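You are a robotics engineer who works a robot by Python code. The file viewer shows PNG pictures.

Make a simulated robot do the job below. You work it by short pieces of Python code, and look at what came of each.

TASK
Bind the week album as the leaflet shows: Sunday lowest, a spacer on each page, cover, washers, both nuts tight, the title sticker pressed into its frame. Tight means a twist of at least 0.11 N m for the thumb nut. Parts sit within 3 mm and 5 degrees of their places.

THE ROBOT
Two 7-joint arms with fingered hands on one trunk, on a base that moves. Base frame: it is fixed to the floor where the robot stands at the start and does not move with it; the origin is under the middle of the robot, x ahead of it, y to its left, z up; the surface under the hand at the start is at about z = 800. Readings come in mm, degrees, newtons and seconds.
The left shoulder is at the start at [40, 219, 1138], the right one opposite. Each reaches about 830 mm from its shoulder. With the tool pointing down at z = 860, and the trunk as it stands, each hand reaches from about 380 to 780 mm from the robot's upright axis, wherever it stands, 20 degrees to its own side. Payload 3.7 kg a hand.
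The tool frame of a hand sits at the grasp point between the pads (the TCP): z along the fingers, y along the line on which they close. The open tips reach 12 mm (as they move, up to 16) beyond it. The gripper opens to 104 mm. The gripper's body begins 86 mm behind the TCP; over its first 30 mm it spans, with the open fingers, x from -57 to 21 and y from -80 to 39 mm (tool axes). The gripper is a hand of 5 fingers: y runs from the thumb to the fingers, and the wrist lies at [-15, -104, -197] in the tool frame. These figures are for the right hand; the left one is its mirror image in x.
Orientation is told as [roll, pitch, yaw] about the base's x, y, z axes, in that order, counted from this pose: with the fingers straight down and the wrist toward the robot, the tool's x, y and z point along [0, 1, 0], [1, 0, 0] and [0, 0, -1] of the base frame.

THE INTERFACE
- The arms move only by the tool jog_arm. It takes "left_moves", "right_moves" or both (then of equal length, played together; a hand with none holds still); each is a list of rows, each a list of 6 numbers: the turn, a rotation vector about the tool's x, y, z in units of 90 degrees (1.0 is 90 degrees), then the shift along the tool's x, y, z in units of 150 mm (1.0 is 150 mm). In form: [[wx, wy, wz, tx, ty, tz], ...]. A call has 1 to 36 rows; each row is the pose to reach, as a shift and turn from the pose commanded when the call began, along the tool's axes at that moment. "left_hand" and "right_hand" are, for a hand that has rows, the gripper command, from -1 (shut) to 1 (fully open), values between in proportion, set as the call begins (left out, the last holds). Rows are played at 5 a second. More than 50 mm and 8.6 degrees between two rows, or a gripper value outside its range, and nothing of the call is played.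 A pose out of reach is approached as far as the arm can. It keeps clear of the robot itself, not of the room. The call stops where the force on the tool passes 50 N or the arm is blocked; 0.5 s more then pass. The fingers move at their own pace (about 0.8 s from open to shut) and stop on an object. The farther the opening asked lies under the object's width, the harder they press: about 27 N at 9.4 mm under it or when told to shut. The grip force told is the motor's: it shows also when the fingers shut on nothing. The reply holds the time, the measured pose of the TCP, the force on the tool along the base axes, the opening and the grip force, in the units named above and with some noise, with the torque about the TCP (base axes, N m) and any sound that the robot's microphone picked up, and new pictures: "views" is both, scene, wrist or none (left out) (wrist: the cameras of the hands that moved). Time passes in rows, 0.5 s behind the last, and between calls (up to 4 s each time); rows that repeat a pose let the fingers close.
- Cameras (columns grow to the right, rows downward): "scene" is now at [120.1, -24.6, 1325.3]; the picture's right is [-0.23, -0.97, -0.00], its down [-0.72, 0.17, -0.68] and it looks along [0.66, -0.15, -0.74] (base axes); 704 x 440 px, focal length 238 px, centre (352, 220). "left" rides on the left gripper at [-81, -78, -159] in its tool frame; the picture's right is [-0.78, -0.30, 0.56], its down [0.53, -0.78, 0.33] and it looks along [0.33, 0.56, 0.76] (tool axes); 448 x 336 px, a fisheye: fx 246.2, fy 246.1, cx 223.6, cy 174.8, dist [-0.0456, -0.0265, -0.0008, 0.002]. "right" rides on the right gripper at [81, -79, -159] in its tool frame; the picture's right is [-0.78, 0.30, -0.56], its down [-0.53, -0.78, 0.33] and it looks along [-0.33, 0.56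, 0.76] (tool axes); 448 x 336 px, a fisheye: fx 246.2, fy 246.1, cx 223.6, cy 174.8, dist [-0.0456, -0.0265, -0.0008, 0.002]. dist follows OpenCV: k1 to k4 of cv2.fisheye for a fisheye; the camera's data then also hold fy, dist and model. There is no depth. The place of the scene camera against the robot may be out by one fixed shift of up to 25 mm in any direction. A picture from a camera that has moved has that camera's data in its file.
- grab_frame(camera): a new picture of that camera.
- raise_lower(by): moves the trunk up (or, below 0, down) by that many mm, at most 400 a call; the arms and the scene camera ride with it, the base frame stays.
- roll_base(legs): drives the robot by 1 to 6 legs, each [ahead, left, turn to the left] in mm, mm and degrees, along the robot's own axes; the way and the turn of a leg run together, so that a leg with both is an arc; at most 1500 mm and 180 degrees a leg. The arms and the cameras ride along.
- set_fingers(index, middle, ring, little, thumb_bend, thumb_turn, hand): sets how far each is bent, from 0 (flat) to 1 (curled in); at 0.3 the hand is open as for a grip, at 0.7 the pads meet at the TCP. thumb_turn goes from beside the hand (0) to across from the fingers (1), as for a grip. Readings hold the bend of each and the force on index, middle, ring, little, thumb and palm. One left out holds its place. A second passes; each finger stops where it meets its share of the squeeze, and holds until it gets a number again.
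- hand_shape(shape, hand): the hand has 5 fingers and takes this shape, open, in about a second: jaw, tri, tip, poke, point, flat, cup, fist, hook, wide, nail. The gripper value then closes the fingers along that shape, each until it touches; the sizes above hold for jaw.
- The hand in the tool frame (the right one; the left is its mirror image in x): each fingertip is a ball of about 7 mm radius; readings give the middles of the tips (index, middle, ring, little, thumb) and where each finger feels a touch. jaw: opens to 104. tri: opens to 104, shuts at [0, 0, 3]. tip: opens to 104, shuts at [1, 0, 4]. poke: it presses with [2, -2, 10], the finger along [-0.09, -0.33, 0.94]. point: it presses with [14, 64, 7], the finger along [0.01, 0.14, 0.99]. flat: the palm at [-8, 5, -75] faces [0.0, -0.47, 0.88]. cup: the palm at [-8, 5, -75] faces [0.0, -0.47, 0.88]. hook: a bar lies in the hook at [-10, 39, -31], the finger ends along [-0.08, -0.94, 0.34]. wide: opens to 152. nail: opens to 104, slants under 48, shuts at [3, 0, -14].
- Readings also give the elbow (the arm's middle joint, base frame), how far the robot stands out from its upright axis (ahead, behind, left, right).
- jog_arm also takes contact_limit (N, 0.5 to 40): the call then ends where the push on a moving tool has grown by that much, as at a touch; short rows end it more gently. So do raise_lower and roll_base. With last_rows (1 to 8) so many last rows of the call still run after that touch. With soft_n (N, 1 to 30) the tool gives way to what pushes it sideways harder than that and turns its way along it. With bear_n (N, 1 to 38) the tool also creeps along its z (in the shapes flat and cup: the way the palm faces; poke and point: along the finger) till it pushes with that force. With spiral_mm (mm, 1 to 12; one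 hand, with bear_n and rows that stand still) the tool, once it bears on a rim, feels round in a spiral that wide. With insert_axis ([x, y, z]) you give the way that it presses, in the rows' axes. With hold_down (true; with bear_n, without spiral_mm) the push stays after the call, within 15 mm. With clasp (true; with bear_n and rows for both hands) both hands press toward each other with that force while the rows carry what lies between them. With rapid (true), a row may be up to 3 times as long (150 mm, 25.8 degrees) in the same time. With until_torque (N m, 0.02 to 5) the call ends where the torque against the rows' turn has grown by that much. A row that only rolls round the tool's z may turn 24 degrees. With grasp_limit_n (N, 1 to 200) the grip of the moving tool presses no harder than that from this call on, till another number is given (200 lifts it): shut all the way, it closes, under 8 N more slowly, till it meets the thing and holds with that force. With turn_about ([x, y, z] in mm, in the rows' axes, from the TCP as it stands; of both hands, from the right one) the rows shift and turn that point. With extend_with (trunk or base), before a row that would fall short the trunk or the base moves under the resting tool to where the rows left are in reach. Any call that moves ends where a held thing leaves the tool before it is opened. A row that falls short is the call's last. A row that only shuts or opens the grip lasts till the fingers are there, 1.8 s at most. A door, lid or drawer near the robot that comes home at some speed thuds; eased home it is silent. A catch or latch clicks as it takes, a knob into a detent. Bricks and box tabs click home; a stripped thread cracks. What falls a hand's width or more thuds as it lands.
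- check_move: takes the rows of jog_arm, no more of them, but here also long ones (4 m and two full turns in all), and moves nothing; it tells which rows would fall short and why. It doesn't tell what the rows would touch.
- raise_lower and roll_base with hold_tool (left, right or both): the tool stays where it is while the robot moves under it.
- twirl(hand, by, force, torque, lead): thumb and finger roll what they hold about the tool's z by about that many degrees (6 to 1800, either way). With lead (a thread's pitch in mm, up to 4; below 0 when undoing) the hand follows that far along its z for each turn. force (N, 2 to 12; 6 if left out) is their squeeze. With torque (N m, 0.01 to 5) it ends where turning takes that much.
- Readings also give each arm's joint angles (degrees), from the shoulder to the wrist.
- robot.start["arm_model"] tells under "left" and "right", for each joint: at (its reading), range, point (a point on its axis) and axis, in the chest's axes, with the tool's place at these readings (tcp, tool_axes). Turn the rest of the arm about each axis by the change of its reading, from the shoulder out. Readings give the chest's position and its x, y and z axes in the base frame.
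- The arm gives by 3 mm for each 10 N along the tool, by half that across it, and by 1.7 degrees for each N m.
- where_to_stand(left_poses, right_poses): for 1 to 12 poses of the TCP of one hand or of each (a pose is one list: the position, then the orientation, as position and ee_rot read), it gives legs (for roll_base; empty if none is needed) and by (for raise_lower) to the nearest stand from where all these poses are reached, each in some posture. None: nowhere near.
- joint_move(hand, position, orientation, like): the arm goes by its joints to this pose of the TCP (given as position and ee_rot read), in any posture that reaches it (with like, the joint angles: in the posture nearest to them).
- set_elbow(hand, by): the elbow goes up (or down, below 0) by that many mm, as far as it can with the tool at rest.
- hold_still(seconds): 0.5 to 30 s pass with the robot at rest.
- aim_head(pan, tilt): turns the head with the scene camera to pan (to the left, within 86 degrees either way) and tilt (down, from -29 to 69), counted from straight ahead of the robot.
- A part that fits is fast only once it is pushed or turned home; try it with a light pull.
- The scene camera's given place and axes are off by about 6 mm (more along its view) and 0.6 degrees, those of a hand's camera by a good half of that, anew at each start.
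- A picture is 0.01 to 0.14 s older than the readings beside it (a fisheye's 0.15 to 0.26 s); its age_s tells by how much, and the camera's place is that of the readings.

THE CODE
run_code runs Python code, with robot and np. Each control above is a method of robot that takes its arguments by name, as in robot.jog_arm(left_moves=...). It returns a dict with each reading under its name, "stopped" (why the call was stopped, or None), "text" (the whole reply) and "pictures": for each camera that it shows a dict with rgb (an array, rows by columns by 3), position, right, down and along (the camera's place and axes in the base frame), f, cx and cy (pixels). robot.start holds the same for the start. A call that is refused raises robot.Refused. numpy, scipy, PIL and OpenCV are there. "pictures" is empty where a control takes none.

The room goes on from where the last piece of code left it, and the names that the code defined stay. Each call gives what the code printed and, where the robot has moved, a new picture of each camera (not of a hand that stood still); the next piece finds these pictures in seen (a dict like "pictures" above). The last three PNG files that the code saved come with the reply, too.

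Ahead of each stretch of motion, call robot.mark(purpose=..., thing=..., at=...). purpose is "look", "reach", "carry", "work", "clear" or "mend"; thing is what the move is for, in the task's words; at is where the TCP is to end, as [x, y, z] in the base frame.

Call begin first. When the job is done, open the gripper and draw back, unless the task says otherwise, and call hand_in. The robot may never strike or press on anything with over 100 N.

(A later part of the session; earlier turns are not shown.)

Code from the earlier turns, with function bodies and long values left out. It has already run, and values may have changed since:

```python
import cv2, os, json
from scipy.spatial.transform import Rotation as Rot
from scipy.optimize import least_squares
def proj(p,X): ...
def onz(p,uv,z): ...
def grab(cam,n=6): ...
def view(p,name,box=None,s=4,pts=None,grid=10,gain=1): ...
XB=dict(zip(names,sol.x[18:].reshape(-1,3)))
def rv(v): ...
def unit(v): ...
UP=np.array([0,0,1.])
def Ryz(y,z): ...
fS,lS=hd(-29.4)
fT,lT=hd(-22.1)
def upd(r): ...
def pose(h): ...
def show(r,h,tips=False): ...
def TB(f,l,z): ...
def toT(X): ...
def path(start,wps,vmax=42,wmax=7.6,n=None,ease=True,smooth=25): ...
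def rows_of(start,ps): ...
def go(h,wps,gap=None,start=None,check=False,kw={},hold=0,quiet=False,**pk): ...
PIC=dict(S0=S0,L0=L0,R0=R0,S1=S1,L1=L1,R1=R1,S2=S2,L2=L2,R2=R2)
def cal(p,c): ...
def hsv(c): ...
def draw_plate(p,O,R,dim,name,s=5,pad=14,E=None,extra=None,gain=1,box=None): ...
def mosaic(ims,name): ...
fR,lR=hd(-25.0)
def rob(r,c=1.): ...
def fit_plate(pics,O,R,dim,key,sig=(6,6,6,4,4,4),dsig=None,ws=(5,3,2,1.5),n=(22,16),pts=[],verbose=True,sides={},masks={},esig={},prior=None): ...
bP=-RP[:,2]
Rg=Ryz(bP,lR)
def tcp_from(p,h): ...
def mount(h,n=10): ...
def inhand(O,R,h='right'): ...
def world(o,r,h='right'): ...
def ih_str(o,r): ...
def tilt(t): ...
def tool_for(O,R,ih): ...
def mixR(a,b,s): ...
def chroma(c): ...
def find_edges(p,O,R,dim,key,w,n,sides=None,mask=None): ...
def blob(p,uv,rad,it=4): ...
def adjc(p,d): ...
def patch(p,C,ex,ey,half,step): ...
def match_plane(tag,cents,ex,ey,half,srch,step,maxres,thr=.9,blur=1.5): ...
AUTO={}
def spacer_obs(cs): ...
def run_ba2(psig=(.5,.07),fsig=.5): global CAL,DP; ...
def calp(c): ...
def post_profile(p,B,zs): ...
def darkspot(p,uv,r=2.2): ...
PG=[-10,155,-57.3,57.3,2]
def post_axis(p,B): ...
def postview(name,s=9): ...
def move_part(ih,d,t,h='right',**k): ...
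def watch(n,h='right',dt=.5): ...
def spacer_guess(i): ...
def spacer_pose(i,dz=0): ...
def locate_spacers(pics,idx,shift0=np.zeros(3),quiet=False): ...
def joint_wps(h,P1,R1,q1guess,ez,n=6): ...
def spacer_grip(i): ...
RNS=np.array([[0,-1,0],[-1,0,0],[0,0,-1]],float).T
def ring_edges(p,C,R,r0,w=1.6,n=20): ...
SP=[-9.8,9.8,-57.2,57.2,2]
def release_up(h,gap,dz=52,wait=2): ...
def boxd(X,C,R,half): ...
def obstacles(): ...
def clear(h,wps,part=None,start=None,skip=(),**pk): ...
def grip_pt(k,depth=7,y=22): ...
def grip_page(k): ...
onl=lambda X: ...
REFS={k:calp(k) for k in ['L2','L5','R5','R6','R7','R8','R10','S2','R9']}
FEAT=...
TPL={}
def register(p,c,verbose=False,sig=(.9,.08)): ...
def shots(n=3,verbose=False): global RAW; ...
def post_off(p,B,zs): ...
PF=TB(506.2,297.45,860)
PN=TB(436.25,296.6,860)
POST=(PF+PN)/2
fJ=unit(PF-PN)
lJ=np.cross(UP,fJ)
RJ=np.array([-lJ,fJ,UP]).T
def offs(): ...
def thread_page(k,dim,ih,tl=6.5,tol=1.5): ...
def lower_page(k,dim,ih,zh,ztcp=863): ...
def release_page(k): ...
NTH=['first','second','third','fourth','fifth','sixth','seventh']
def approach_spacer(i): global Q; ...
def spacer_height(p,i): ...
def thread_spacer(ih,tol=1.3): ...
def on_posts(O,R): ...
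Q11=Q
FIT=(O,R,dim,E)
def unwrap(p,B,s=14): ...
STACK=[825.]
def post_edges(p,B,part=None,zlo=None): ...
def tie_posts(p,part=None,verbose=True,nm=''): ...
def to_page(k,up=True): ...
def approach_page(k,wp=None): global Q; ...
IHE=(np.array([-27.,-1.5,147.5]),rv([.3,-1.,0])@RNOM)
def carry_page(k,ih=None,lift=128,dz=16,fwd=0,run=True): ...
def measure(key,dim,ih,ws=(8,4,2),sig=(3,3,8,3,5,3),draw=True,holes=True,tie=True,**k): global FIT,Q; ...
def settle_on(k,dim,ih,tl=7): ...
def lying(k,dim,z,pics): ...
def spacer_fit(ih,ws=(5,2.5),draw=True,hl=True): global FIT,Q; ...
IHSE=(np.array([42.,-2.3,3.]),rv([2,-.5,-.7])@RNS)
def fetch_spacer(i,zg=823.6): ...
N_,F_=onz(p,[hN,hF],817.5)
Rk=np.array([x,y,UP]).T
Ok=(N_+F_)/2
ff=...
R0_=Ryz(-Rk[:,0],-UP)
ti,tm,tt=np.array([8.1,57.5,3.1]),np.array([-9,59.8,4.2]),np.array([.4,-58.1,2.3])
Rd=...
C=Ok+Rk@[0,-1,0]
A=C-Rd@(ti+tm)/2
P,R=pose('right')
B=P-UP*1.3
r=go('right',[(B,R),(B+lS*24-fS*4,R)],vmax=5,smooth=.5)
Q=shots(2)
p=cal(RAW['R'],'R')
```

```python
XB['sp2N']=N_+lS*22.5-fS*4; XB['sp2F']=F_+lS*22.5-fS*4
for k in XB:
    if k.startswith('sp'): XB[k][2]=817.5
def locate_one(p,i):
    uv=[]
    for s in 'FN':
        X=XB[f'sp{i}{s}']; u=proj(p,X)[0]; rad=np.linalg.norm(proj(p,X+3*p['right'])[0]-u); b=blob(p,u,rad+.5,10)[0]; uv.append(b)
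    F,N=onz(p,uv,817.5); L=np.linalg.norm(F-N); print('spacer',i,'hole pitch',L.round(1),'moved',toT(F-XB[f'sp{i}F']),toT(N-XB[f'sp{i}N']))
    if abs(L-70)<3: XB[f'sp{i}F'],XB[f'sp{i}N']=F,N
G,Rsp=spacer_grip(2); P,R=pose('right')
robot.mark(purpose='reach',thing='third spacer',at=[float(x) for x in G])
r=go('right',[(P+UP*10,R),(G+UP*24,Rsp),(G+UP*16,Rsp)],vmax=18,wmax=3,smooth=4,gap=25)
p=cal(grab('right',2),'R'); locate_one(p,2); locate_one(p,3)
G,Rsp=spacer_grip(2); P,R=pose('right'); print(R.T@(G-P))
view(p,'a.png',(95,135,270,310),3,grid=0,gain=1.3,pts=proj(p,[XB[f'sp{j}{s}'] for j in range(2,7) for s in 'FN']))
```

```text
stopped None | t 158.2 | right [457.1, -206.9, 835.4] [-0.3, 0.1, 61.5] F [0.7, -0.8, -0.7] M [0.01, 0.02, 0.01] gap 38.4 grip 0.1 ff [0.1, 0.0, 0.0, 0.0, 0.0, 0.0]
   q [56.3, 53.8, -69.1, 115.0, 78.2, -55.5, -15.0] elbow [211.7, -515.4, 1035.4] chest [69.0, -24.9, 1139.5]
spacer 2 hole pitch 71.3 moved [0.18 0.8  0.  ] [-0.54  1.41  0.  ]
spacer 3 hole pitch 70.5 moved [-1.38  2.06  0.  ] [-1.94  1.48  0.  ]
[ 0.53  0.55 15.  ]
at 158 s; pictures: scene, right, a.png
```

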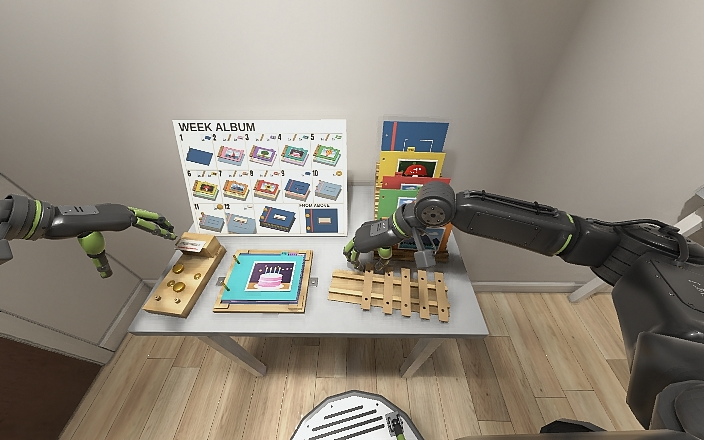

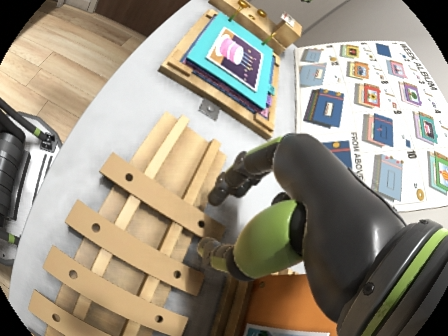

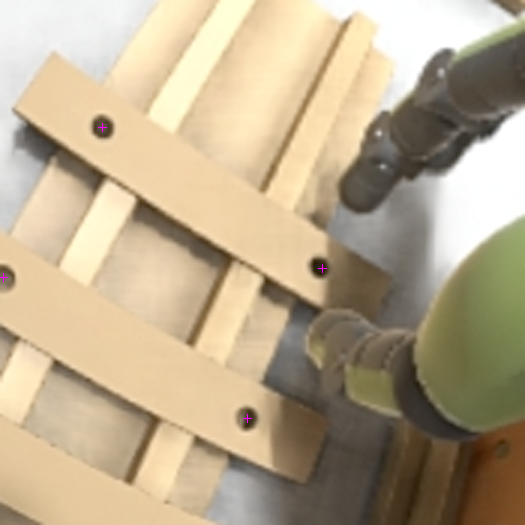

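```python
print(r['right_fingertips'])
def fetch_spacer(i,zg=820.4,gap=None):
    G,Rsp=spacer_grip(i); G[2]=zg
    r=go('right',[(G,Rsp)],vmax=5,kw=dict(contact_limit=3),gap=gap); t=np.array(r['right_fingertips'])
    if (r['stopped'] and pose('right')[0][2]>zg+1.5) or abs(t[0,1]-t[1,1])>3: print('not ready',t); return None
    if pose('right')[0][2]>zg+1.: 
        P,R=pose('right'); r=go('right',[(np.r_[P[:2],zg],R)],n=1)
    r=upd(robot.jog_arm(right_moves=[[0]*6]*2,right_hand=-1,grasp_limit_n=9)); show(r,'right',True); print(r.get('right_touch'))
    if not 13<r['right_finger_gap']<22: return None
    ih=inhand(*spacer_guess(i)); ih=(np.r_[ih[0][0],IHSE[0][1:]],IHSE[1])
    P,R=pose('right'); Pt,Rt=tool_for(POST+UP*12,tilt(1),ih)
    robot.mark(purpose='carry',thing=NTH[i]+' spacer',at=[float(x) for x in Pt])
    ps=[(P+UP*3,R),(P+UP*12,R)]
    ps+=path(ps[-1],[(P+UP*45+lJ*10-fJ*6,R),(P+UP*70+lJ*60-fJ*8,mixR(R,Rt,.3)),(Pt+UP*16-lJ*18,Rt),(Pt,Rt)],vmax=36,smooth=14)
    r=upd(robot.jog_arm(right_moves=rows_of((P,R),ps))); show(r,'right'); print(r['right_fingertips'])
    return spacer_fit(ih)
IHSE=(np.array([42.,-2.3,2.]),rv([2,-.5,-.7])@RNS)
IHs=fetch_spacer(2,gap=28)
```

```text
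[[8.6, 20.0, 4.1], [-8.7, 42.8, 3.5], [-24.9, -6.2, -55.4], [-36.3, -7.7, -62.2], [0.1, -21.1, 2.9]]
stopped None | t 159.7 | right [455.4, -206.0, 820.7] [0.2, 0.2, 61.0] F [0.0, -0.1, -0.9] M [0.01, -0.01, -0.02] gap 27.0 grip 0.2 ff [0.0, 0.0, 0.0, 0.1, 0.0, 0.1]
   q [54.7, 53.2, -69.8, 113.8, 77.1, -54.2, -15.2] elbow [209.8, -509.5, 1026.4] chest [70.4, -25.2, 1139.5]
stopped None | t 161.2 | right [455.4, -206.2, 821.0] [0.2, 0.2, 61.0] F [-0.1, -0.7, -0.2] M [-0.02, 0.02, 0.04] gap 15.5 grip 8.8 ff [4.5, 3.6, 0.0, 0.0, 8.1, 0.0]
   q [54.7, 53.2, -69.8, 113.8, 77.0, -54.2, -15.2] elbow [209.8, -509.5, 1026.4] chest [70.4, -25.2, 1139.5]
   tips [[9.2, 12.9, 3.8], [-9.0, 14.6, 3.9], [-24.4, -6.1, -61.6], [-36.0, -8.3, -68.4], [-0.3, -16.3, 2.9]] bend [0.64, 0.64, 0.99, 1.0, 0.63, 1.0]
[[8.8, 9.5, 3.8], [-9.9, 9.0, 4.3], None, None, [-0.6, -11.2, 3.5]]
stopped None | t 164.5 | right [590.0, 86.5, 872.8] [0.6, -1.0, 67.5] F [0.5, -0.8, 0.5] M [0.0, -0.02, 0.01] gap 15.4 grip 9.2 ff [4.4, 3.7, 0.0, 0.0, 8.1, 0.1]
   q [73.7, -2.9, -77.5, 64.2, 78.1, -57.1, -13.4] elbow [383.7, -255.0, 1056.9] chest [70.9, -22.3, 1137.8]
[[9.2, 12.9, 3.8], [-8.3, 13.5, 4.1], [-24.9, -3.0, -65.4], [-36.9, -6.6, -70.0], [-0.3, -16.3, 2.9]]
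 tie R [(np.float64(-1.4), 6), (np.float64(-0.85), 11)] shift [-0.87 -0.83  0.  ]
 tie L [(np.float64(-0.25), 9), (np.float64(0.35), 18)] shift [-0.29 -0.32  0.  ]
fit sp  R:-,20(0.3),6(0.3),20(0.1) L:-,20(0.3),6(-0.0),22(0.7)
in hand [42.73 -4.2   0.72] [ 4.57 -1.01 -1.73]
vs posts F [-1.6   0.15 12.68] N [-0.79  0.11 12.23] rot [ 0.39 -3.56  0.65]
at 165 s; pictures: scene, right, a.png
```

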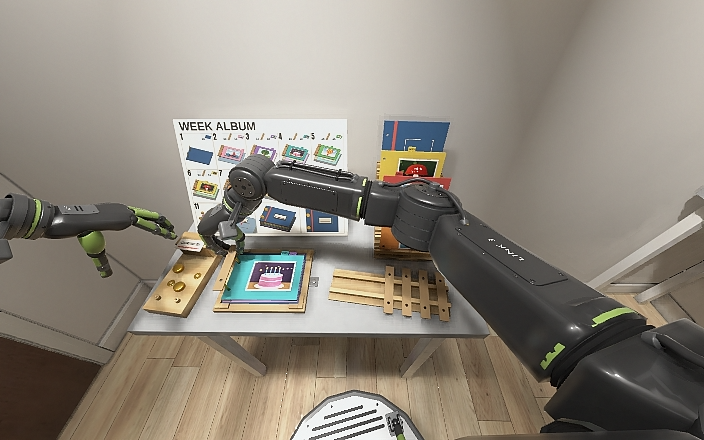

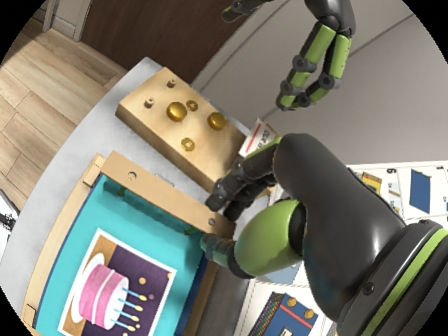

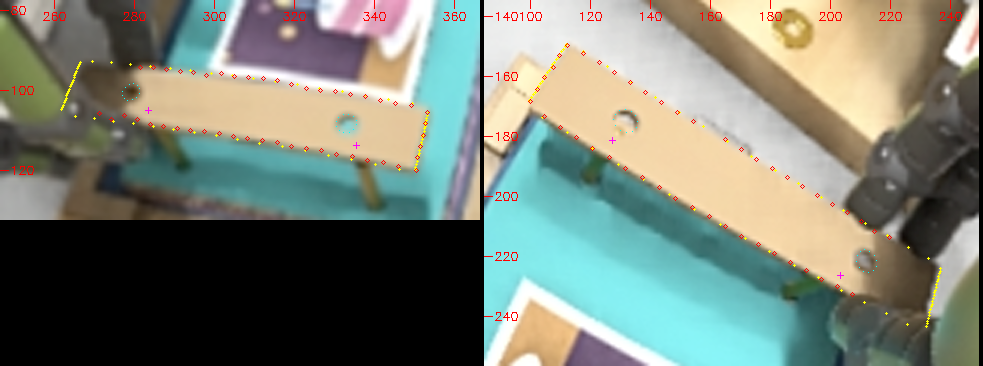

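```python
def cur_tilt(): return -np.degrees(Rot.from_matrix(RJ.T@FIT[1]).as_rotvec())[1]
def rview(): return view(Q['R'],None,(100,145,240,245),4,grid=0,pts=proj(Q['R'],[PF+UP*1.5,PN+UP*1.5]))
def hover_spacer(ih):
    F,N=offs(); z=(F[2]+N[2])/2; t=cur_tilt()*.8
    go('right',[tool_for(POST+UP*max(z-3,8),tilt(t),ih),tool_for(POST+UP*6,tilt(t),ih)],vmax=2.5,wmax=1.5,smooth=1)
    ih=spacer_fit(ih,ws=(3,2),draw=False); mosaic([rview(),postview(None,6)],'a.png'); return ih
IHs=hover_spacer(IHs)
```

```text
stopped None | t 166.2 | right [588.3, 85.0, 866.9] [1.0, -2.0, 67.0] F [0.9, -0.2, 0.2] M [0.01, 0.02, -0.01] gap 15.4 grip 8.9 ff [4.4, 3.7, 0.1, 0.0, 8.1, 0.0]
   q [77.1, -1.3, -84.8, 64.8, 84.7, -51.2, -12.3] elbow [386.8, -265.2, 1069.2] chest [70.9, -22.4, 1137.3]
 tie R none
 tie L none
fit sp  R:-,21(0.4),6(0.3),21(0.2) L:-,21(0.3),6(-0.0),21(0.4)
in hand [39.89 -3.56  2.24] [ 2.33 -1.17 -1.69]
vs posts F [-0.22  1.92  5.35] N [-0.09  1.88  5.11] rot [ 0.2  -0.32  0.11]
at 166 s; pictures: scene, right, a.png
```

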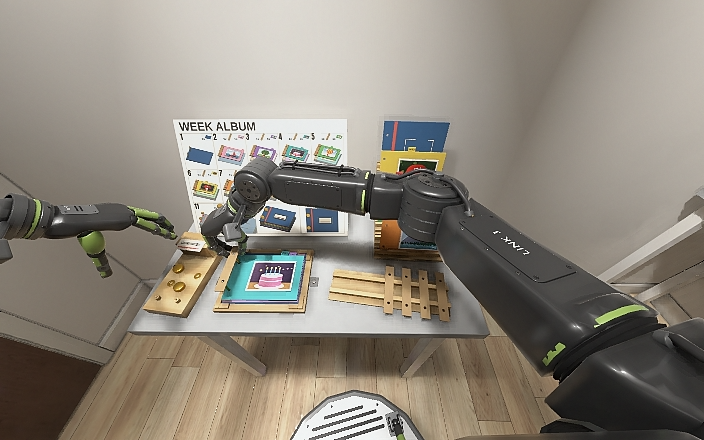

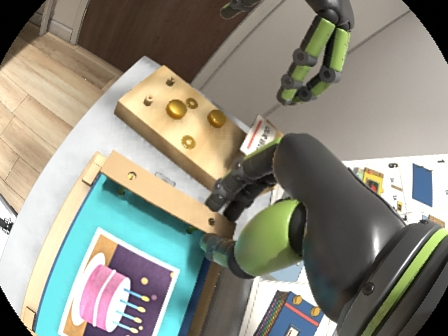

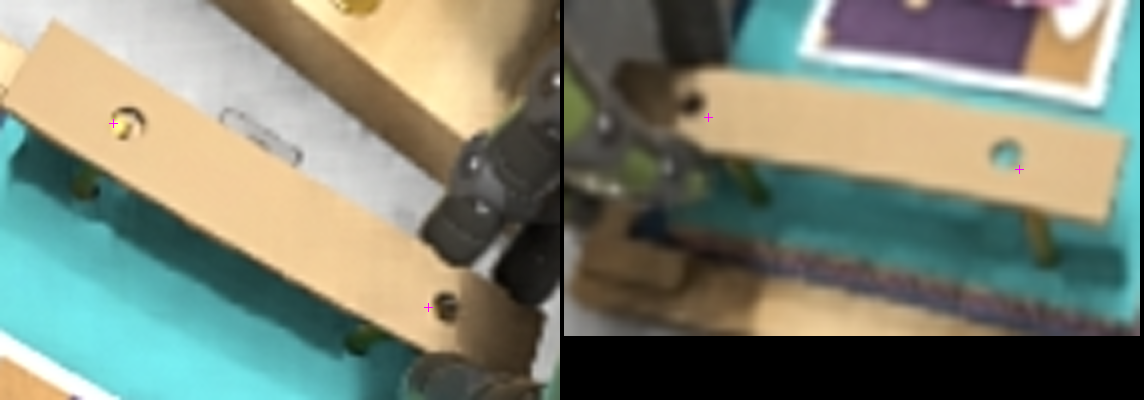

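```python
def post_edges(p,B,part=None,zlo=None):
    side=unit(np.cross(UP,B-p['position'])); zs=np.arange((zlo or STACK[0])+1,857,.5); keep=[]
    for z in zs:
        X=np.r_[B[:2],z]; ok=True
        if part is not None:
            O,R,d=part; a=R.T@(X-O); b=R.T@(p['position']-O)
            for zz in (0,-d[4]):
                if (a[2]-zz)*(b[2]-zz)<0:
                    c=a+(b-a)*(zz-a[2])/(b[2]-a[2]); ok&=not(d[0]-2<c[0]<d[1]+2 and d[2]-2<c[1]<d[3]+2)
        if ok: keep.append(z)
    if len(keep)<5: return None
    xs=np.arange(-5.5,5.51,.1); gx,gz=np.meshgrid(xs,keep); X=np.r_[B[:2],0]+gx[...,None]*side+gz[...,None]*UP
    uv=proj(p,X.reshape(-1,3)).reshape(*gx.shape,2).astype(np.float32); im=cv2.remap(p['rgb'].astype(np.float32),uv[...,0],uv[...,1],cv2.INTER_CUBIC)
    im=np.log(cv2.GaussianBlur(im,(0,0),2.,sigmaY=.3).clip(0)+15).mean(0)
    cen=im[45:66].mean(0); e=[]
    for sl,bg in ((slice(8,50),im[8:16].mean(0)),(slice(61,103),im[95:103].mean(0))):
        d=bg-cen
        if np.linalg.norm(d)<.18: return None
        al=(im[sl]-cen)@d/(d@d); x=xs[sl]
        if bg is not None and x[0]<-3: al,x=al[::-1],x[::-1]
        j=np.where(al<.5)[0]
        if not len(j) or j[-1]+1>=len(al): return None
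        j=j[-1]; e.append(x[j]+(x[j+1]-x[j])*(.5-al[j])/(al[j+1]-al[j]))
    if not 4.1<e[1]-e[0]<6.1: return None
    return float(np.mean(e)),len(keep),side,np.r_[B[:2],np.median(keep)]
for nm,p in [('R11',Q11['R']),('L11',Q11['L']),('L2',calp('L2'))]: print(nm,[(round(e[0],2),e[1]) if e else None for e in (post_edges(p,B,None,828) for B in (PF,PN))])
Rref=tie_posts(Q11['R'],nm='R11'); Rref=tie_posts(Rref,nm='R11'); Rref=tie_posts(Rref,nm='R11')
del REFS['R9']; REFS['R11']=Rref
for k in ['nutF','nutN']: FEAT['N'+k]=(XB[k],fT,lT,13,4,.5,1.2)
FEAT['TE']=(TB(392,468,823.5),fT,lT,11,4,.5,1.2)
for key in [t for t in TPL if t[1]=='R9']: del TPL[key]
import inspect
src='''
def register(p,c,verbose=False,sig=(1.2,.1)):
    obs=[]
    for k,(C,ex,ey,half,srch,step,blur) in FEAT.items():
        im,res_=patch(p,C,ex,ey,half+srch,step)
        if im is None or res_>5: continue
        d=unit(C-p['position']); cand=[r for r in REFS if r[0]==c and (r=='R11' or k not in AUTO or r in AUTO[k] or not k.startswith('LF')) and unit(C-REFS[r]['position'])@d>np.cos(np.radians(25 if k.startswith('LF') else 10))]
        if not cand: continue
        ref=max(cand,key=lambda r:unit(C-REFS[r]['position'])@d); m=int(round(srch/step))
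        if (k,ref) not in TPL:
            T=patch(REFS[ref],C,ex,ey,half+srch,step)[0]; TPL[k,ref]=None if T is None else cv2.GaussianBlur(T,(0,0),blur/step)[m:-m,m:-m]
        T=TPL[k,ref]
        if T is None: continue
        cc=cv2.matchTemplate(cv2.GaussianBlur(im,(0,0),blur/step),T,cv2.TM_CCOEFF_NORMED); j,i=np.unravel_index(cc.argmax(),cc.shape)
        if cc[j,i]<.88 or not(0<i<2*m and 0<j<2*m): continue
        gr=np.array([cc[j,i+1]-cc[j,i-1],cc[j+1,i]-cc[j-1,i]])/2; xy=(cc[j+1,i+1]+cc[j-1,i-1]-cc[j+1,i-1]-cc[j-1,i+1])/4
        Hs=np.array([[cc[j,i+1]+cc[j,i-1]-2*cc[j,i],xy],[xy,cc[j+1,i]+cc[j-1,i]-2*cc[j,i]]]); dd=-np.linalg.solve(Hs,gr)
        if np.abs(dd).max()>1: continue
        obs.append((k,C,proj(p,C+ex*(i+dd[0]-m)*step+ey*(j+dd[1]-m)*step)[0]))
    if len(obs)<2:
        if verbose: print('reg',c,'none')
        return p
    X=np.array([o[1] for o in obs]); U=np.array([o[2] for o in obs])
    f=lambda v:np.r_[rob(((proj(adjc(p,v),X)-U)/.25).ravel(),1.5),v/np.repeat(sig,3)]
    v=least_squares(f,np.zeros(6),method='lm').x; rs=proj(adjc(p,v),X)-U
    if verbose: print('reg',c,len(obs),[(o[0],e.round(1).tolist()) for o,e in zip(obs,rs) if not o[0].startswith('LF') and c=='R'],v,np.median(np.abs(rs)).round(2))
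    return adjc(p,v)
'''
exec(src)
shots(verbose=True)
IHs=spacer_fit(IHs,ws=(3,2),draw=False); mosaic([rview(),postview(None,6)],'a.png')
```

```text
R11 [(-0.09, 56), (-0.71, 56)]
L11 [(-0.43, 56), (0.18, 56)]
L2 [(0.01, 56), (-0.17, 56)]
 tie R11 [(-0.09, 57), (-0.71, 57)] shift [ 0.35 -0.55  0.  ]
 tie R11 [(0.0, 57), (-0.15, 57)] shift [ 0.1  -0.11  0.  ]
 tie R11 [(0.0, 57), (-0.03, 57)] shift [ 0.02 -0.02  0.  ]
reg R 13 [('WA0', [0.0, -0.0]), ('WA1', [0.1, -0.1]), ('WA2', [-0.2, -0.0]), ('WA3', [0.1, -0.1]), ('TC', [0.1, -0.0]), ('TD', [-0.2, 0.3]), ('NnutF', [-0.1, 0.0]), ('NnutN', [-0.0, -0.0]), ('TE', [-0.3, 0.3])] [-0.29 -1.23 -0.49  0.01 -0.01 -0.13] 0.07
reg L 63 [] [-0.17 -0.49 -0.14 -0.05 -0.06  0.05] 0.05
reg S 52 [] [-0.03  0.24 -0.13  0.01 -0.    0.01] 0.03
 tie R [(-0.01, 10)] shift [-0.   -0.01  0.  ]
 tie L [(0.19, 25), (0.34, 26)] shift [ 0.08 -0.26  0.  ]
fit sp  R:-,21(0.4),6(0.0),22(0.2) L:-,21(0.3),6(0.3),21(0.4)
in hand [40.41 -3.88  2.68] [ 2.47 -0.94 -1.73]
vs posts F [0.03 1.39 4.78] N [0.22 1.35 4.81] rot [-0.03 -0.45  0.15]
at 166 s; pictures: a.png
```

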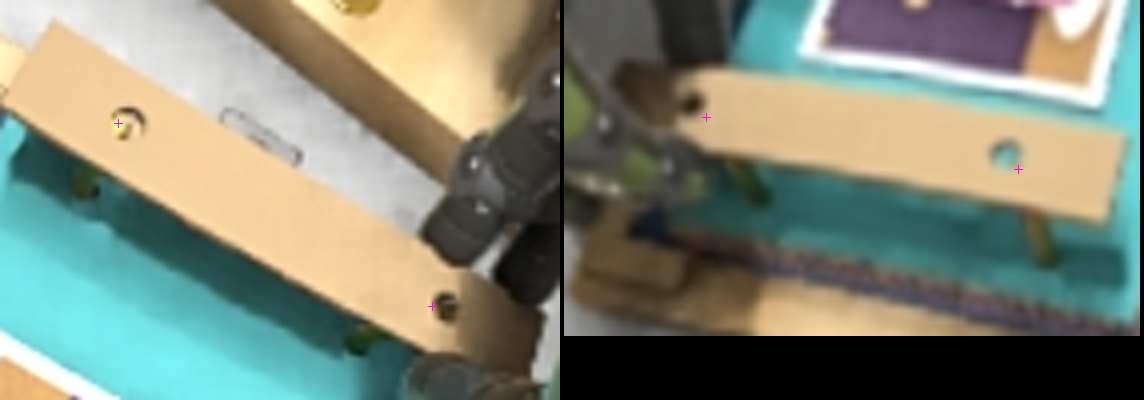

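```python
def nudge(d,rot=None,h='right',n=None,lim=None,vmax=1.2):
    """shift the tool by steps given in jig axes"""
    P,R=pose(h); wp=[(P+RJ@np.array(x,float),R) for x in d]
    return go(h,wp,vmax=vmax,smooth=.3,ease=False,kw=dict(contact_limit=lim) if lim else {})
F,N=offs(); e=-(F+N)/2
r=nudge([[e[0],e[1],0],[e[0],e[1],-2.5]])
IHs=spacer_fit(IHs,ws=(3,2),draw=False,hl=False); mosaic([rview(),postview(None,6)],'a.png')
```

```text
stopped None | t 167.1 | right [587.1, 84.4, 864.5] [1.0, -2.0, 67.0] F [-0.3, -0.6, -0.4] M [0.03, -0.01, 0.01] gap 15.4 grip 9.0 ff [4.5, 3.6, 0.1, 0.0, 8.1, 0.0]
   q [76.9, -1.1, -84.9, 65.4, 84.3, -51.0, -11.9] elbow [388.1, -264.3, 1069.4] chest [70.9, -22.4, 1137.3]
 tie R none
 tie L [(0.31, 26), (0.52, 28)] shift [ 0.14 -0.39  0.  ]
fit sp  R:-,20(0.2),6(-0.0),21(0.3) L:-,21(0.2),6(0.1),21(0.3)
in hand [41.35 -3.72  1.05] [ 2.01 -0.99 -1.81]
vs posts F [ 0.85 -0.42  4.05] N [ 1.13 -0.46  4.03] rot [0.02 0.   0.23]
at 167 s; pictures: scene, a.png
```

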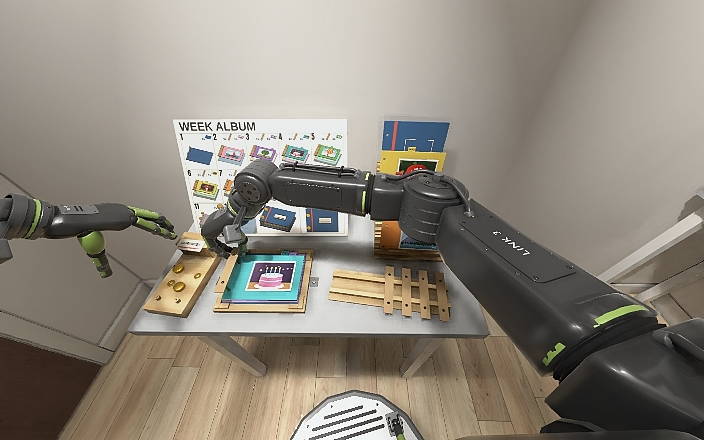

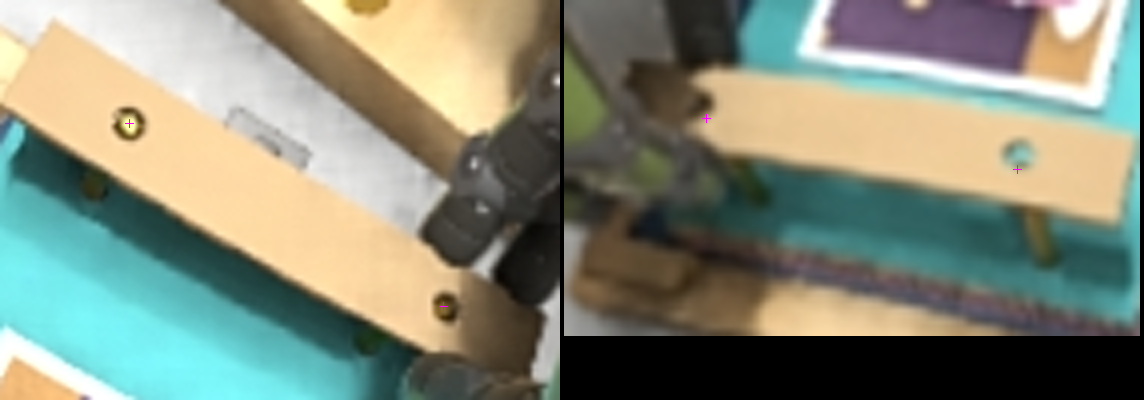

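```python
r=nudge([[-.9,.3,-.3],[-.9,.3,-5]],vmax=1.3)
IHs=spacer_fit(IHs,ws=(3,2),draw=False,hl=False); mosaic([rview(),postview(None,6)],'a.png')
```

```text
stopped None | t 168.6 | right [587.5, 83.8, 859.1] [1.0, -2.0, 67.0] F [1.1, -0.3, 0.2] M [-0.01, 0.0, 0.01] gap 14.9 grip 9.0 ff [4.8, 3.5, 0.1, 0.1, 8.3, 0.1]
   q [76.3, -1.5, -85.0, 64.5, 84.2, -50.7, -12.6] elbow [386.7, -259.8, 1063.4] chest [70.9, -22.4, 1137.4]
 tie R none
 tie L [(0.03, 9), (-0.8, 10)] shift [0.21 0.66 0.  ]
fit sp  R:-,20(0.1),6(-0.3),21(0.1) L:-,21(0.2),6(0.7),21(0.2)
in hand [40.82 -2.9   2.53] [ 3.38 -0.74 -1.65]
vs posts F [ 0.5   0.7  -2.96] N [ 0.6   0.65 -2.66] rot [-0.25 -1.37  0.08]
at 169 s; pictures: scene, right, a.png
```

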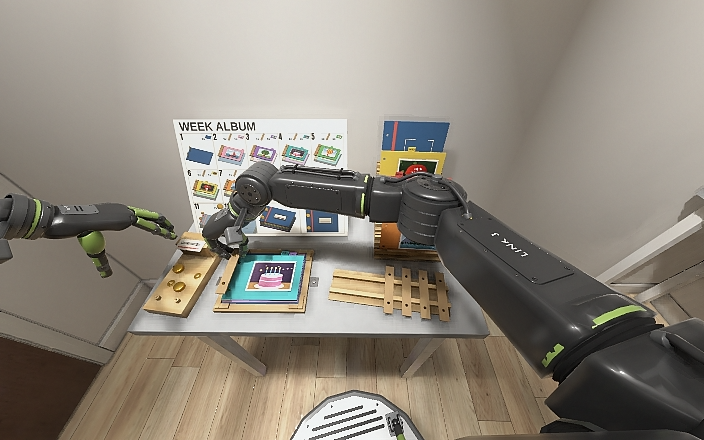

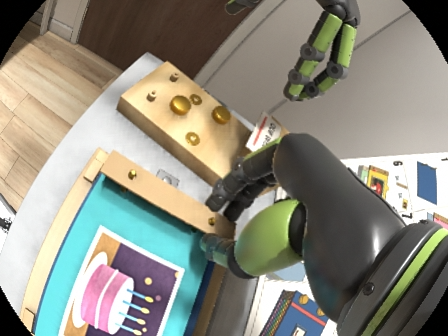

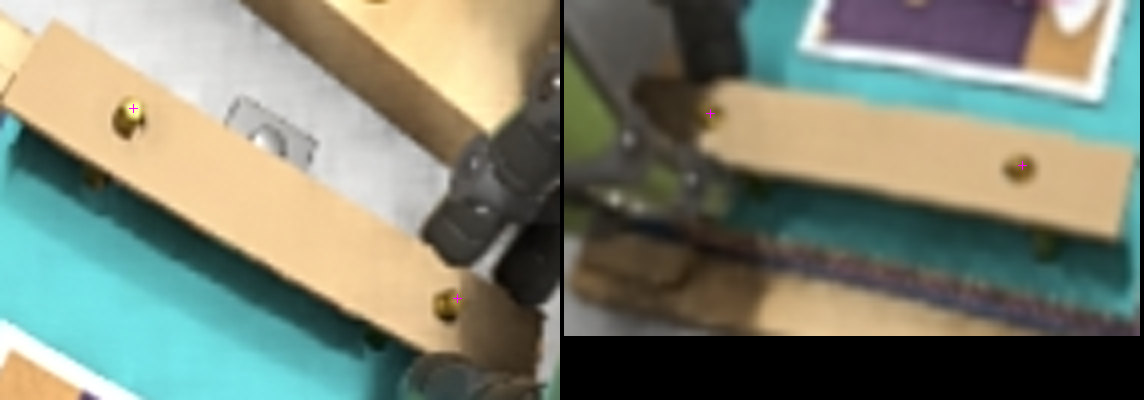

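```python
def tie_posts(p,part=None,verbose=True,nm=''):
    ob=[e for e in (post_edges(p,B,part) for B in (PF,PN)) if e and e[1]>=16 and abs(e[0])<.9]
    if not ob: return p
    A=np.array([e[2] for e in ob]); b=np.array([e[0] for e in ob]); d=np.linalg.solve(A.T@A/.3**2+np.eye(3)/.3**2,A.T@b/.3**2)
    if verbose: print(' tie',nm,[(round(e[0],2),e[1]) for e in ob],'shift',(RJ.T@-d).round(2))
    q=dict(p); q['position']=p['position']-d; return q
def seat_spacer(i,dx=0,dy=0):
    global Q
    P,R=pose('right'); B=P+RJ@[dx,dy,0]; B[2]=STACK[0]+12.5
    r=go('right',[(B,R)],vmax=4,kw=dict(contact_limit=4)); print(r.get('right_touch'))
    P,R=pose('right')
    robot.mark(purpose='clear',thing=NTH[i]+' spacer',at=[float(x) for x in np.r_[P[:2],884]])
    r=release_up('right',26,dz=884-P[2])
    Q=shots(2); O,R=lying('sp',SP,STACK[0]+2.5,dict(R=Q['R'],L=Q['L'])); mosaic([view(Q['R'],None,(70,140,240,270),3,grid=0),postview(None,6)],'a.png'); return O[2]
z=seat_spacer(2,-.4,-.2)
```

```text
stopped None | t 170.4 | right [587.5, 84.8, 840.7] [1.0, -2.0, 67.0] F [0.2, 0.8, -0.1] M [0.02, -0.02, -0.03] gap 14.9 grip 8.8 ff [4.7, 3.6, 0.0, 0.0, 8.2, 0.1]
   q [74.3, -2.0, -85.5, 63.2, 83.3, -49.3, -13.7] elbow [384.1, -260.8, 1052.6] chest [70.9, -22.4, 1137.4]
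[[8.2, 8.7, 3.6], [-8.5, 8.3, 2.9], None, None, [-0.1, -11.8, 3.1]]
stopped None | t 172.6 | right [586.8, 84.7, 883.5] [1.0, -2.0, 67.0] F [1.0, 0.5, 0.5] M [0.02, -0.01, -0.02] gap 26.1 grip 0.1 ff [0.1, 0.0, 0.0, 0.0, 0.0, 0.0]
   q [78.1, -1.1, -83.1, 66.4, 84.0, -53.2, -10.7] elbow [386.9, -265.4, 1077.0] chest [70.9, -22.3, 1137.3]
lying sp z 830.5 xy [-0.07  0.29] rot [ 0.14 -0.39 -0.23]
at 173 s; pictures: scene, right, a.png
```

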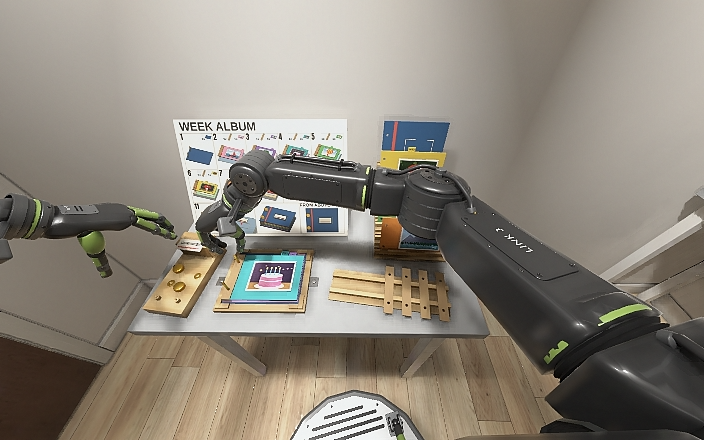

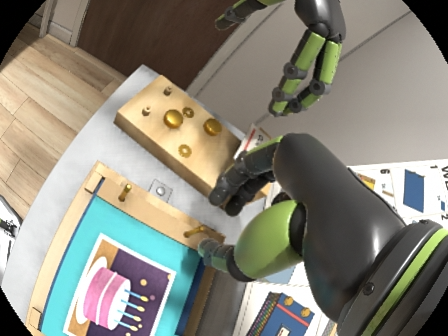

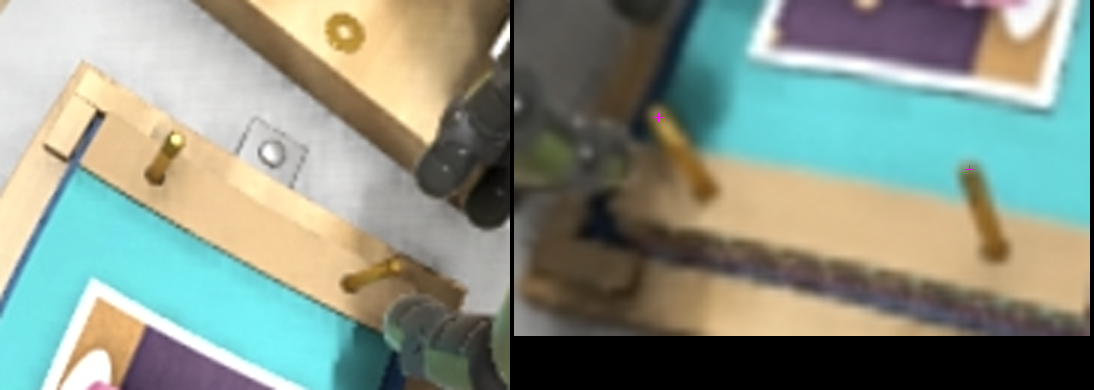

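```python
STACK[0]=z; Q12=Q; PIC['R12']=RAW['R']
def to_page(k):
    G=grip_pt(k); P,R=pose('right'); g=toT(G); zc=max(965,g[2]+5)
    return [(TB(495,200,935),mixR(R,Rg,.2)),(TB(470+max(0,g[0]-600)*.3,-150,zc),mixR(R,Rg,.7)),(TB(min(g[0]-40,540+max(0,g[0]-600)*.6),-290,max(g[2]+15,945)),mixR(R,Rg,.95)),(G-lR*62+UP*3,Rg),(G-lR*24,Rg)]
def grip_page(k,front=0.):
    G=grip_pt(k,7.5)-bP*front; r=go('right',[(G,Rg)],vmax=6,kw=dict(contact_limit=4)); print(r.get('right_touch')); P,R=pose('right'); e=R.T@(G-P); print('left to go',e)
    if e[2]>2.2: return False
    r=upd(robot.jog_arm(right_moves=[[0]*6]*2,right_hand=-1,grasp_limit_n=12)); show(r,'right',True); print(r.get('right_touch'))
    return r['right_finger forces'][4]>6
wp=to_page('gr'); clear('right',wp,smooth=14)
dm=approach_page('gr',wp)
if dm<3.5 and grip_page('gr',1.):
    r=carry_page('gr',dz=18)
    IH=measure('gr',PG,IHE,ws=(12,6,3,2))
```

```text
21 rows; clearance (mm,row,point): {'posts': (20.4, 0, 0), 'gr': (11.9, 20, 0), 're': (12.9, 20, 1)}
stopped None | t 179.0 | right [491.9, -450.8, 920.1] [89.9, 8.3, -24.9] F [0.1, 1.2, 0.1] M [-0.01, -0.04, -0.04] gap 10.6 grip 0.1 ff [0.0, 0.0, 0.0, 0.0, 0.1, 0.1]
   q [-7.4, 50.9, 9.2, 88.3, 135.4, -43.6, 9.9] elbow [36.8, -491.4, 940.3] chest [68.5, -25.3, 1139.1]
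fit gr  R:19(0.2),3(0.4),-,15(-0.1) S:19(-0.5),8(1.3),-,4(-2.4) R1:20(-0.8),9(-0.1),-,10(0.5) R0:21(-0.7),7(-0.0),-,8(0.4)
grip point moved [-2.23  0.31 -0.53] to go (tool) [-4.33 -0.56 24.82]
stopped None | t 180.8 | right [500.3, -426.6, 915.0] [89.9, 8.4, -25.1] F [-3.1, -0.6, 0.4] M [0.04, 0.08, -0.06] gap 10.9 grip 0.1 ff [0.0, 3.4, 0.0, 0.1, 0.0, 0.0]
   q [-6.7, 49.5, 6.5, 91.3, 133.0, -39.7, 11.2] elbow [38.2, -485.1, 934.3] chest [68.2, -25.0, 1139.6]
[None, [-8.8, 34.3, -7.0], None, None, None]
left to go [ 1.04  0.26 -0.18]
stopped None | t 181.9 | right [501.8, -424.5, 916.1] [89.9, 8.2, -25.0] F [0.5, -0.3, 1.1] M [-0.03, -0.05, 0.0] gap 1.0 grip 12.4 ff [4.5, 5.4, 0.0, 0.0, 9.8, 0.1]
   q [-6.5, 49.5, 6.3, 91.2, 133.0, -39.7, 11.1] elbow [39.9, -485.6, 935.3] chest [69.6, -24.6, 1138.7]
   tips [[8.1, 5.7, 4.1], [-9.5, 6.2, 2.9], [-25.2, -6.9, -59.4], [-36.2, -8.0, -64.8], [0.0, -5.8, 1.9]] bend [0.7, 0.7, 0.97, 0.98, 0.71, 1.0]
[[7.9, 1.0, 3.9], [-10.3, 1.7, 3.6], None, None, [0.0, -0.9, 1.9]]
17 rows; clearance (mm,row,point): {'posts': (15.5, 16, 38)}
stopped None | t 188.5 | right [520.5, -49.8, 890.5] [0.8, 83.6, -111.5] F [0.0, -0.3, -0.3] M [-0.02, 0.01, -0.02] gap 0.0 grip 11.3 ff [5.6, 4.5, 0.1, 0.0, 9.8, 0.0]
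   q [24.3, 12.7, -27.1, 110.9, 53.5, -85.8, 149.1] elbow [210.3, -326.5, 867.5] chest [68.6, -23.8, 1140.7]
[[8.5, 3.4, 4.2], [-8.2, 6.0, 3.1], [-25.3, -4.4, -64.4], [-37.2, -5.2, -71.1], [0.4, -7.0, 3.0]]
fit gr  R:18(0.2),3(1.3),10(-0.1),16(0.2) L:19(0.1),15(0.4),22(0.0),16(0.1) S:19(-0.2),12(-0.4),16(0.4),16(0.6)
in hand: origin [-20.2   5.7 152.9] rot [-2.59  1.77 -4.99] edge mid [-25.2  -1.1  -1.9] hole res [array([ 0.04, -0.03]), array([0.12, 0.07])]
vs posts F [-2.71 10.05 11.02] N [-5.11 10.34  4.59] rot [ 5.1  -9.02 -2.38]
at 188 s; pictures: scene, right, a.png
```

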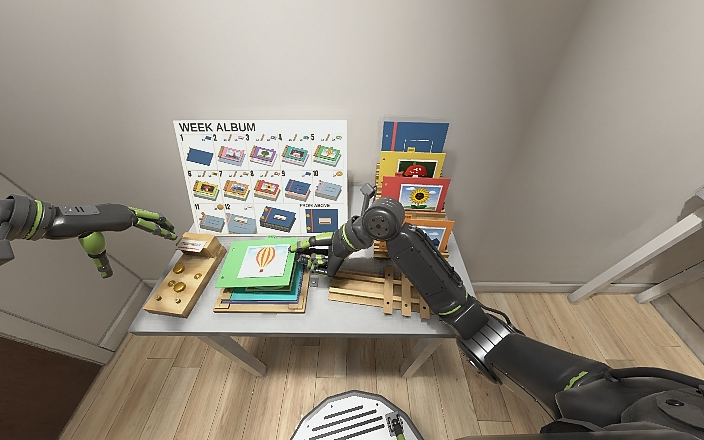

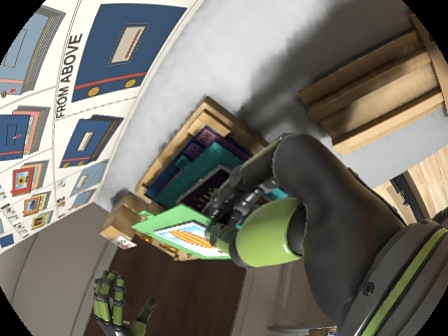

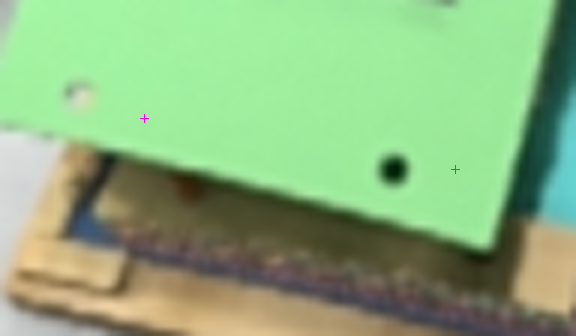

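```python
r=upd(robot.set_elbow(hand='right',by=65)); show(r,'right')
r=go('right',[tool_for(POST+UP*13+fJ*4,tilt(8),IH),tool_for(POST+UP*8,tilt(7),IH)],vmax=3.5,wmax=1.5,smooth=1); print(r['right_fingertips'])
IH=measure('gr',PG,IH,ws=(8,4,2))
```

```text
stopped None | t 189.7 | right [520.1, -49.8, 890.4] [0.5, 83.7, -111.8] F [0.1, 0.1, -0.6] M [-0.05, 0.0, -0.01] gap 0.0 grip 11.6 ff [5.6, 4.6, 0.0, 0.0, 9.8, 0.1]
   q [37.8, 29.2, -48.1, 111.1, 64.4, -66.7, 161.1] elbow [239.4, -414.9, 925.7] chest [69.1, -23.8, 1137.5]
stopped None | t 191.7 | right [516.8, -52.3, 884.5] [-49.1, 82.9, -159.3] F [-0.4, -0.6, -0.2] M [-0.02, -0.01, 0.02] gap 0.0 grip 11.9 ff [5.5, 5.2, 0.0, 0.0, 10.3, 0.0]
   q [37.4, 30.0, -47.3, 107.8, 72.7, -66.0, 156.8] elbow [237.3, -416.2, 922.7] chest [69.1, -23.8, 1137.0]
[[9.1, 4.3, 3.8], [-8.2, 6.0, 3.1], [-25.3, -4.4, -64.4], [-37.2, -5.2, -71.1], [-1.0, -6.7, 2.2]]
fit gr  R:18(-0.1),3(1.3),10(0.1),15(-0.2) L:19(0.0),15(0.4),22(0.0),16(0.1) S:19(0.1),13(-0.1),22(0.1),16(0.2)
in hand: origin [-17.5   9.4 151.4] rot [-3.63  2.42 -5.36] edge mid [-24.5  -0.1  -3.1] hole res [array([-0.01,  0.11]), array([-0.02, -0.13])]
vs posts F [2.06 3.39 4.74] N [1.08 3.36 4.45] rot [ 0.18 -8.38 -0.83]
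at 192 s; pictures: scene, right, a.png
```

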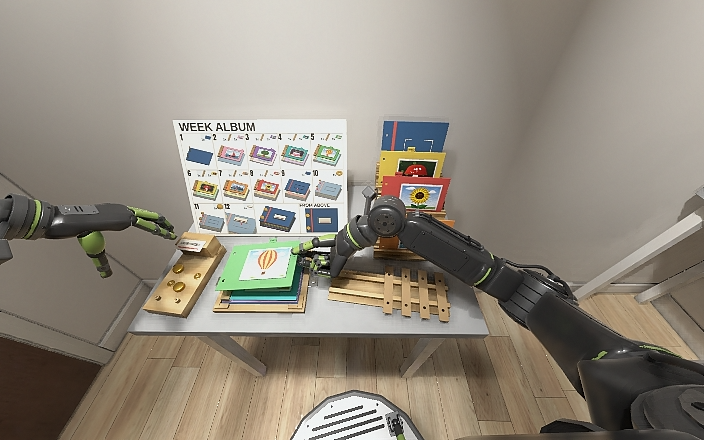

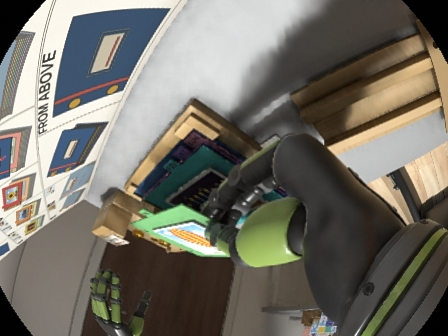

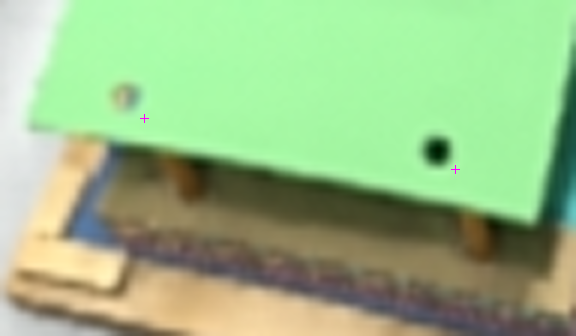

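```python
def slide_on(k,dim,ih,tl=None):
    F,N=offs(); e=(F+N)/2*[1,1,0]; o=RJ@(-unit(e)*min(.45,np.linalg.norm(e)*.5)); tl=tl or min(8,cur_tilt())
    go('right',[tool_for(POST+UP*4+o,tilt(tl),ih),tool_for(POST+UP*-2+o,tilt(tl),ih)],vmax=1.5,wmax=.6,smooth=.7)
    return measure(k,dim,ih,ws=(6,3,2),holes=False)
IH=slide_on('gr',PG,IH)
```

```text
stopped None | t 193.9 | right [514.6, -49.6, 877.6] [-53.5, 83.3, -163.1] F [-0.9, 0.0, -0.6] M [-0.02, 0.01, -0.03] gap 0.0 grip 11.7 ff [5.5, 5.4, 0.0, 0.0, 10.5, 0.0]
   q [36.6, 29.7, -47.5, 106.9, 73.0, -65.0, 155.0] elbow [234.9, -415.9, 921.2] chest [69.2, -23.8, 1137.0]
fit gr  R:19(0.1),1(1.7),6(-0.0),16(0.0) L:19(0.0),15(0.3),21(0.0),16(0.1) S:20(0.0),13(0.0),22(0.3),16(0.2)
in hand: origin [-16.5   9.2 151.3] rot [-3.62  2.21 -4.49] edge mid [-22.8  -0.4  -3.2] hole res []
vs posts F [-0.02 -0.05 -0.9 ] N [-0.18 -0.09 -0.05] rot [-0.7  -7.71 -0.08]
at 194 s; pictures: scene, right, a.png
```

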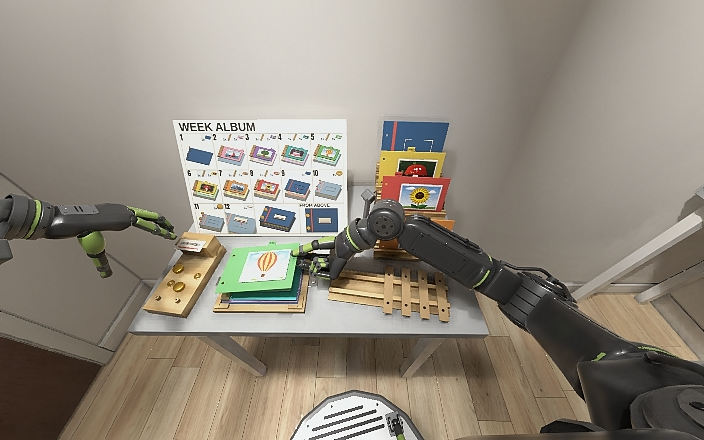

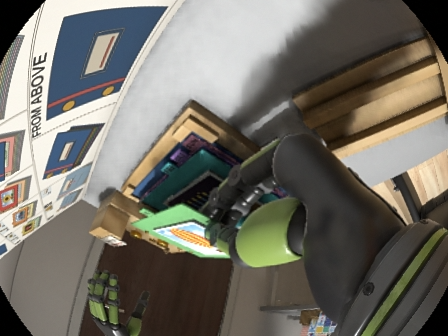

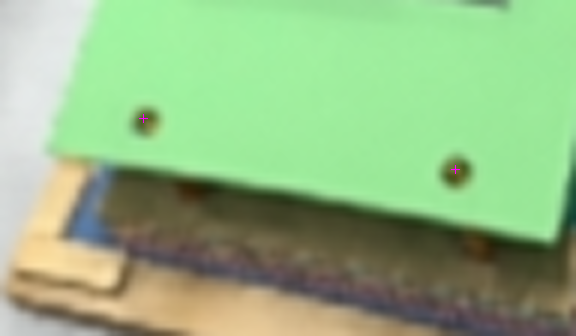

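```python
def lower_page(k,dim,ih,zh,ztcp=866):
    ts=np.arange(2,16,.1); t=ts[np.argmin([abs(tool_for(POST+UP*zh,tilt(t),ih)[0][2]-ztcp) for t in ts])]
    r=go('right',[tool_for(POST+UP*zh+RJ[:,0]*.4,tilt(t),ih)],vmax=4.5,wmax=1.4,kw=dict(contact_limit=5)); print('tilt',t)
    return measure(k,dim,ih,ws=(10,4,2),holes=False,draw=False)
def approach_spacer(i):
    global Q
    G,Rsp=spacer_grip(i); P,R=pose('right'); J,q1=joint_wps('right',G+UP*40,Rsp,[50,50,-64,115,70,-56,-10],1010)
    g=toT(G); wp=[(P+UP*20-lT*5,R)]+[(TB(478+(g[0]-505)*j/5,122+(g[1]-122)*(j/4.4),895),J[j][1]) for j in range(1,5)]+[(G+UP*36-fT*3,Rsp),(G+UP*16,Rsp)]
    clear('right',wp,wmax=8.2)
    robot.mark(purpose='reach',thing=NTH[i]+' spacer',at=[float(x) for x in G])
    r=go('right',wp,gap=25,wmax=8.2,smooth=12); print(r['right_fingertips'])
    Q=shots(2); Qr=cal(RAW['R'],'R')
    for j in range(i,min(7,i+2)): locate_one(Qr,j)
    G,Rsp=spacer_grip(i); P,R=pose('right'); print('to go (tool)',R.T@(G-P))
    return view(Qr,None,(95,135,270,310),3,grid=0,gain=1.3,pts=proj(Qr,[XB[f'sp{j}{s}'] for j in range(i,7) for s in 'FN']))
def finish_page(k,i,zh,ztcp):
    global IH
    IH=lower_page(k,PG,IH,zh,ztcp); F,N=offs()
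    if max(F[2],N[2])<max(zh+9,-9):
        release_page(k); a=approach_spacer(i)
        STACK[0]=lying(k,PG,STACK[0]+2.2,dict(L=Q['L'],R=Q['R']))[0][2]
        mosaic([a,view(Q['L'],None,(250,20,400,175),3,grid=0)],'a.png')
    else: postview('a.png',6)
finish_page('gr',3,-22,868)
```

```text
stopped None | t 195.4 | right [514.3, -47.8, 867.6] [-30.0, 80.2, -139.4] F [0.3, 0.5, 0.1] M [-0.03, 0.01, 0.0] gap 0.0 grip 12.0 ff [5.5, 5.3, 0.0, 0.1, 10.5, 0.0]
   q [38.7, 28.6, -49.6, 106.2, 70.3, -68.3, 157.4] elbow [242.8, -408.5, 922.4] chest [69.0, -23.9, 1137.0]
tilt 12.20000000000001
 tie L [(0.22, 34), (0.18, 33)] shift [ 0.09 -0.1   0.  ]
fit gr  R:16(0.1),3(1.3),8(0.0),16(0.1) L:19(0.2),14(0.3),22(0.1),16(0.1) S:22(0.1),13(-0.1),22(0.1),14(-0.3)
in hand: origin [-15.3   6.6 151.9] rot [-3.01  2.34 -4.16] edge mid [-21.9  -1.3  -2.8] hole res []
vs posts F [ -0.61  -0.5  -20.17] N [ -0.54  -0.54 -19.71] rot [ -0.37 -11.59   0.1 ]
stopped None | t 196.8 | right [505.4, -73.6, 871.5] [-30.4, 80.2, -139.7] F [0.5, 0.5, 1.0] M [0.03, 0.01, -0.01] gap 14.8 grip 0.2 ff [0.0, 0.0, 0.0, 0.1, 0.1, 0.0]
   q [37.2, 32.8, -47.4, 109.0, 73.1, -68.6, 155.9] elbow [228.8, -429.1, 928.7] chest [69.0, -24.1, 1137.0]
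25 rows; clearance (mm,row,point): {'sprack': (8.4, 24, 0), 'or': (6.2, 14, 9)}
stopped None | t 202.2 | right [432.7, -246.3, 837.2] [-0.4, -0.1, 60.3] F [-0.1, -0.4, -0.7] M [-0.02, -0.02, 0.01] gap 25.6 grip 0.1 ff [0.0, 0.0, 0.0, 0.1, 0.2, 0.0]
   q [40.1, 59.1, -50.8, 119.0, 79.0, -60.6, -21.2] elbow [161.1, -523.5, 1011.5] chest [69.8, -25.3, 1139.9]
[[8.9, 18.8, 4.3], [-7.7, 20.2, 4.1], [-25.8, -6.4, -54.7], [-36.4, -8.2, -61.2], [-0.4, -19.7, 3.3]]
spacer 3 hole pitch 71.4 moved [ 1.67 -0.1   0.  ] [ 0.61 -0.68  0.  ]
spacer 4 hole pitch 71.3 moved [0.56 0.83 0.  ] [-0.81  0.45  0.  ]
to go (tool) [ 0.38 -0.88 16.8 ]
lying gr z 832.5 xy [-0.24  0.43] rot [-0.14 -0.24 -0.28]
at 202 s; pictures: scene, right, a.png
```

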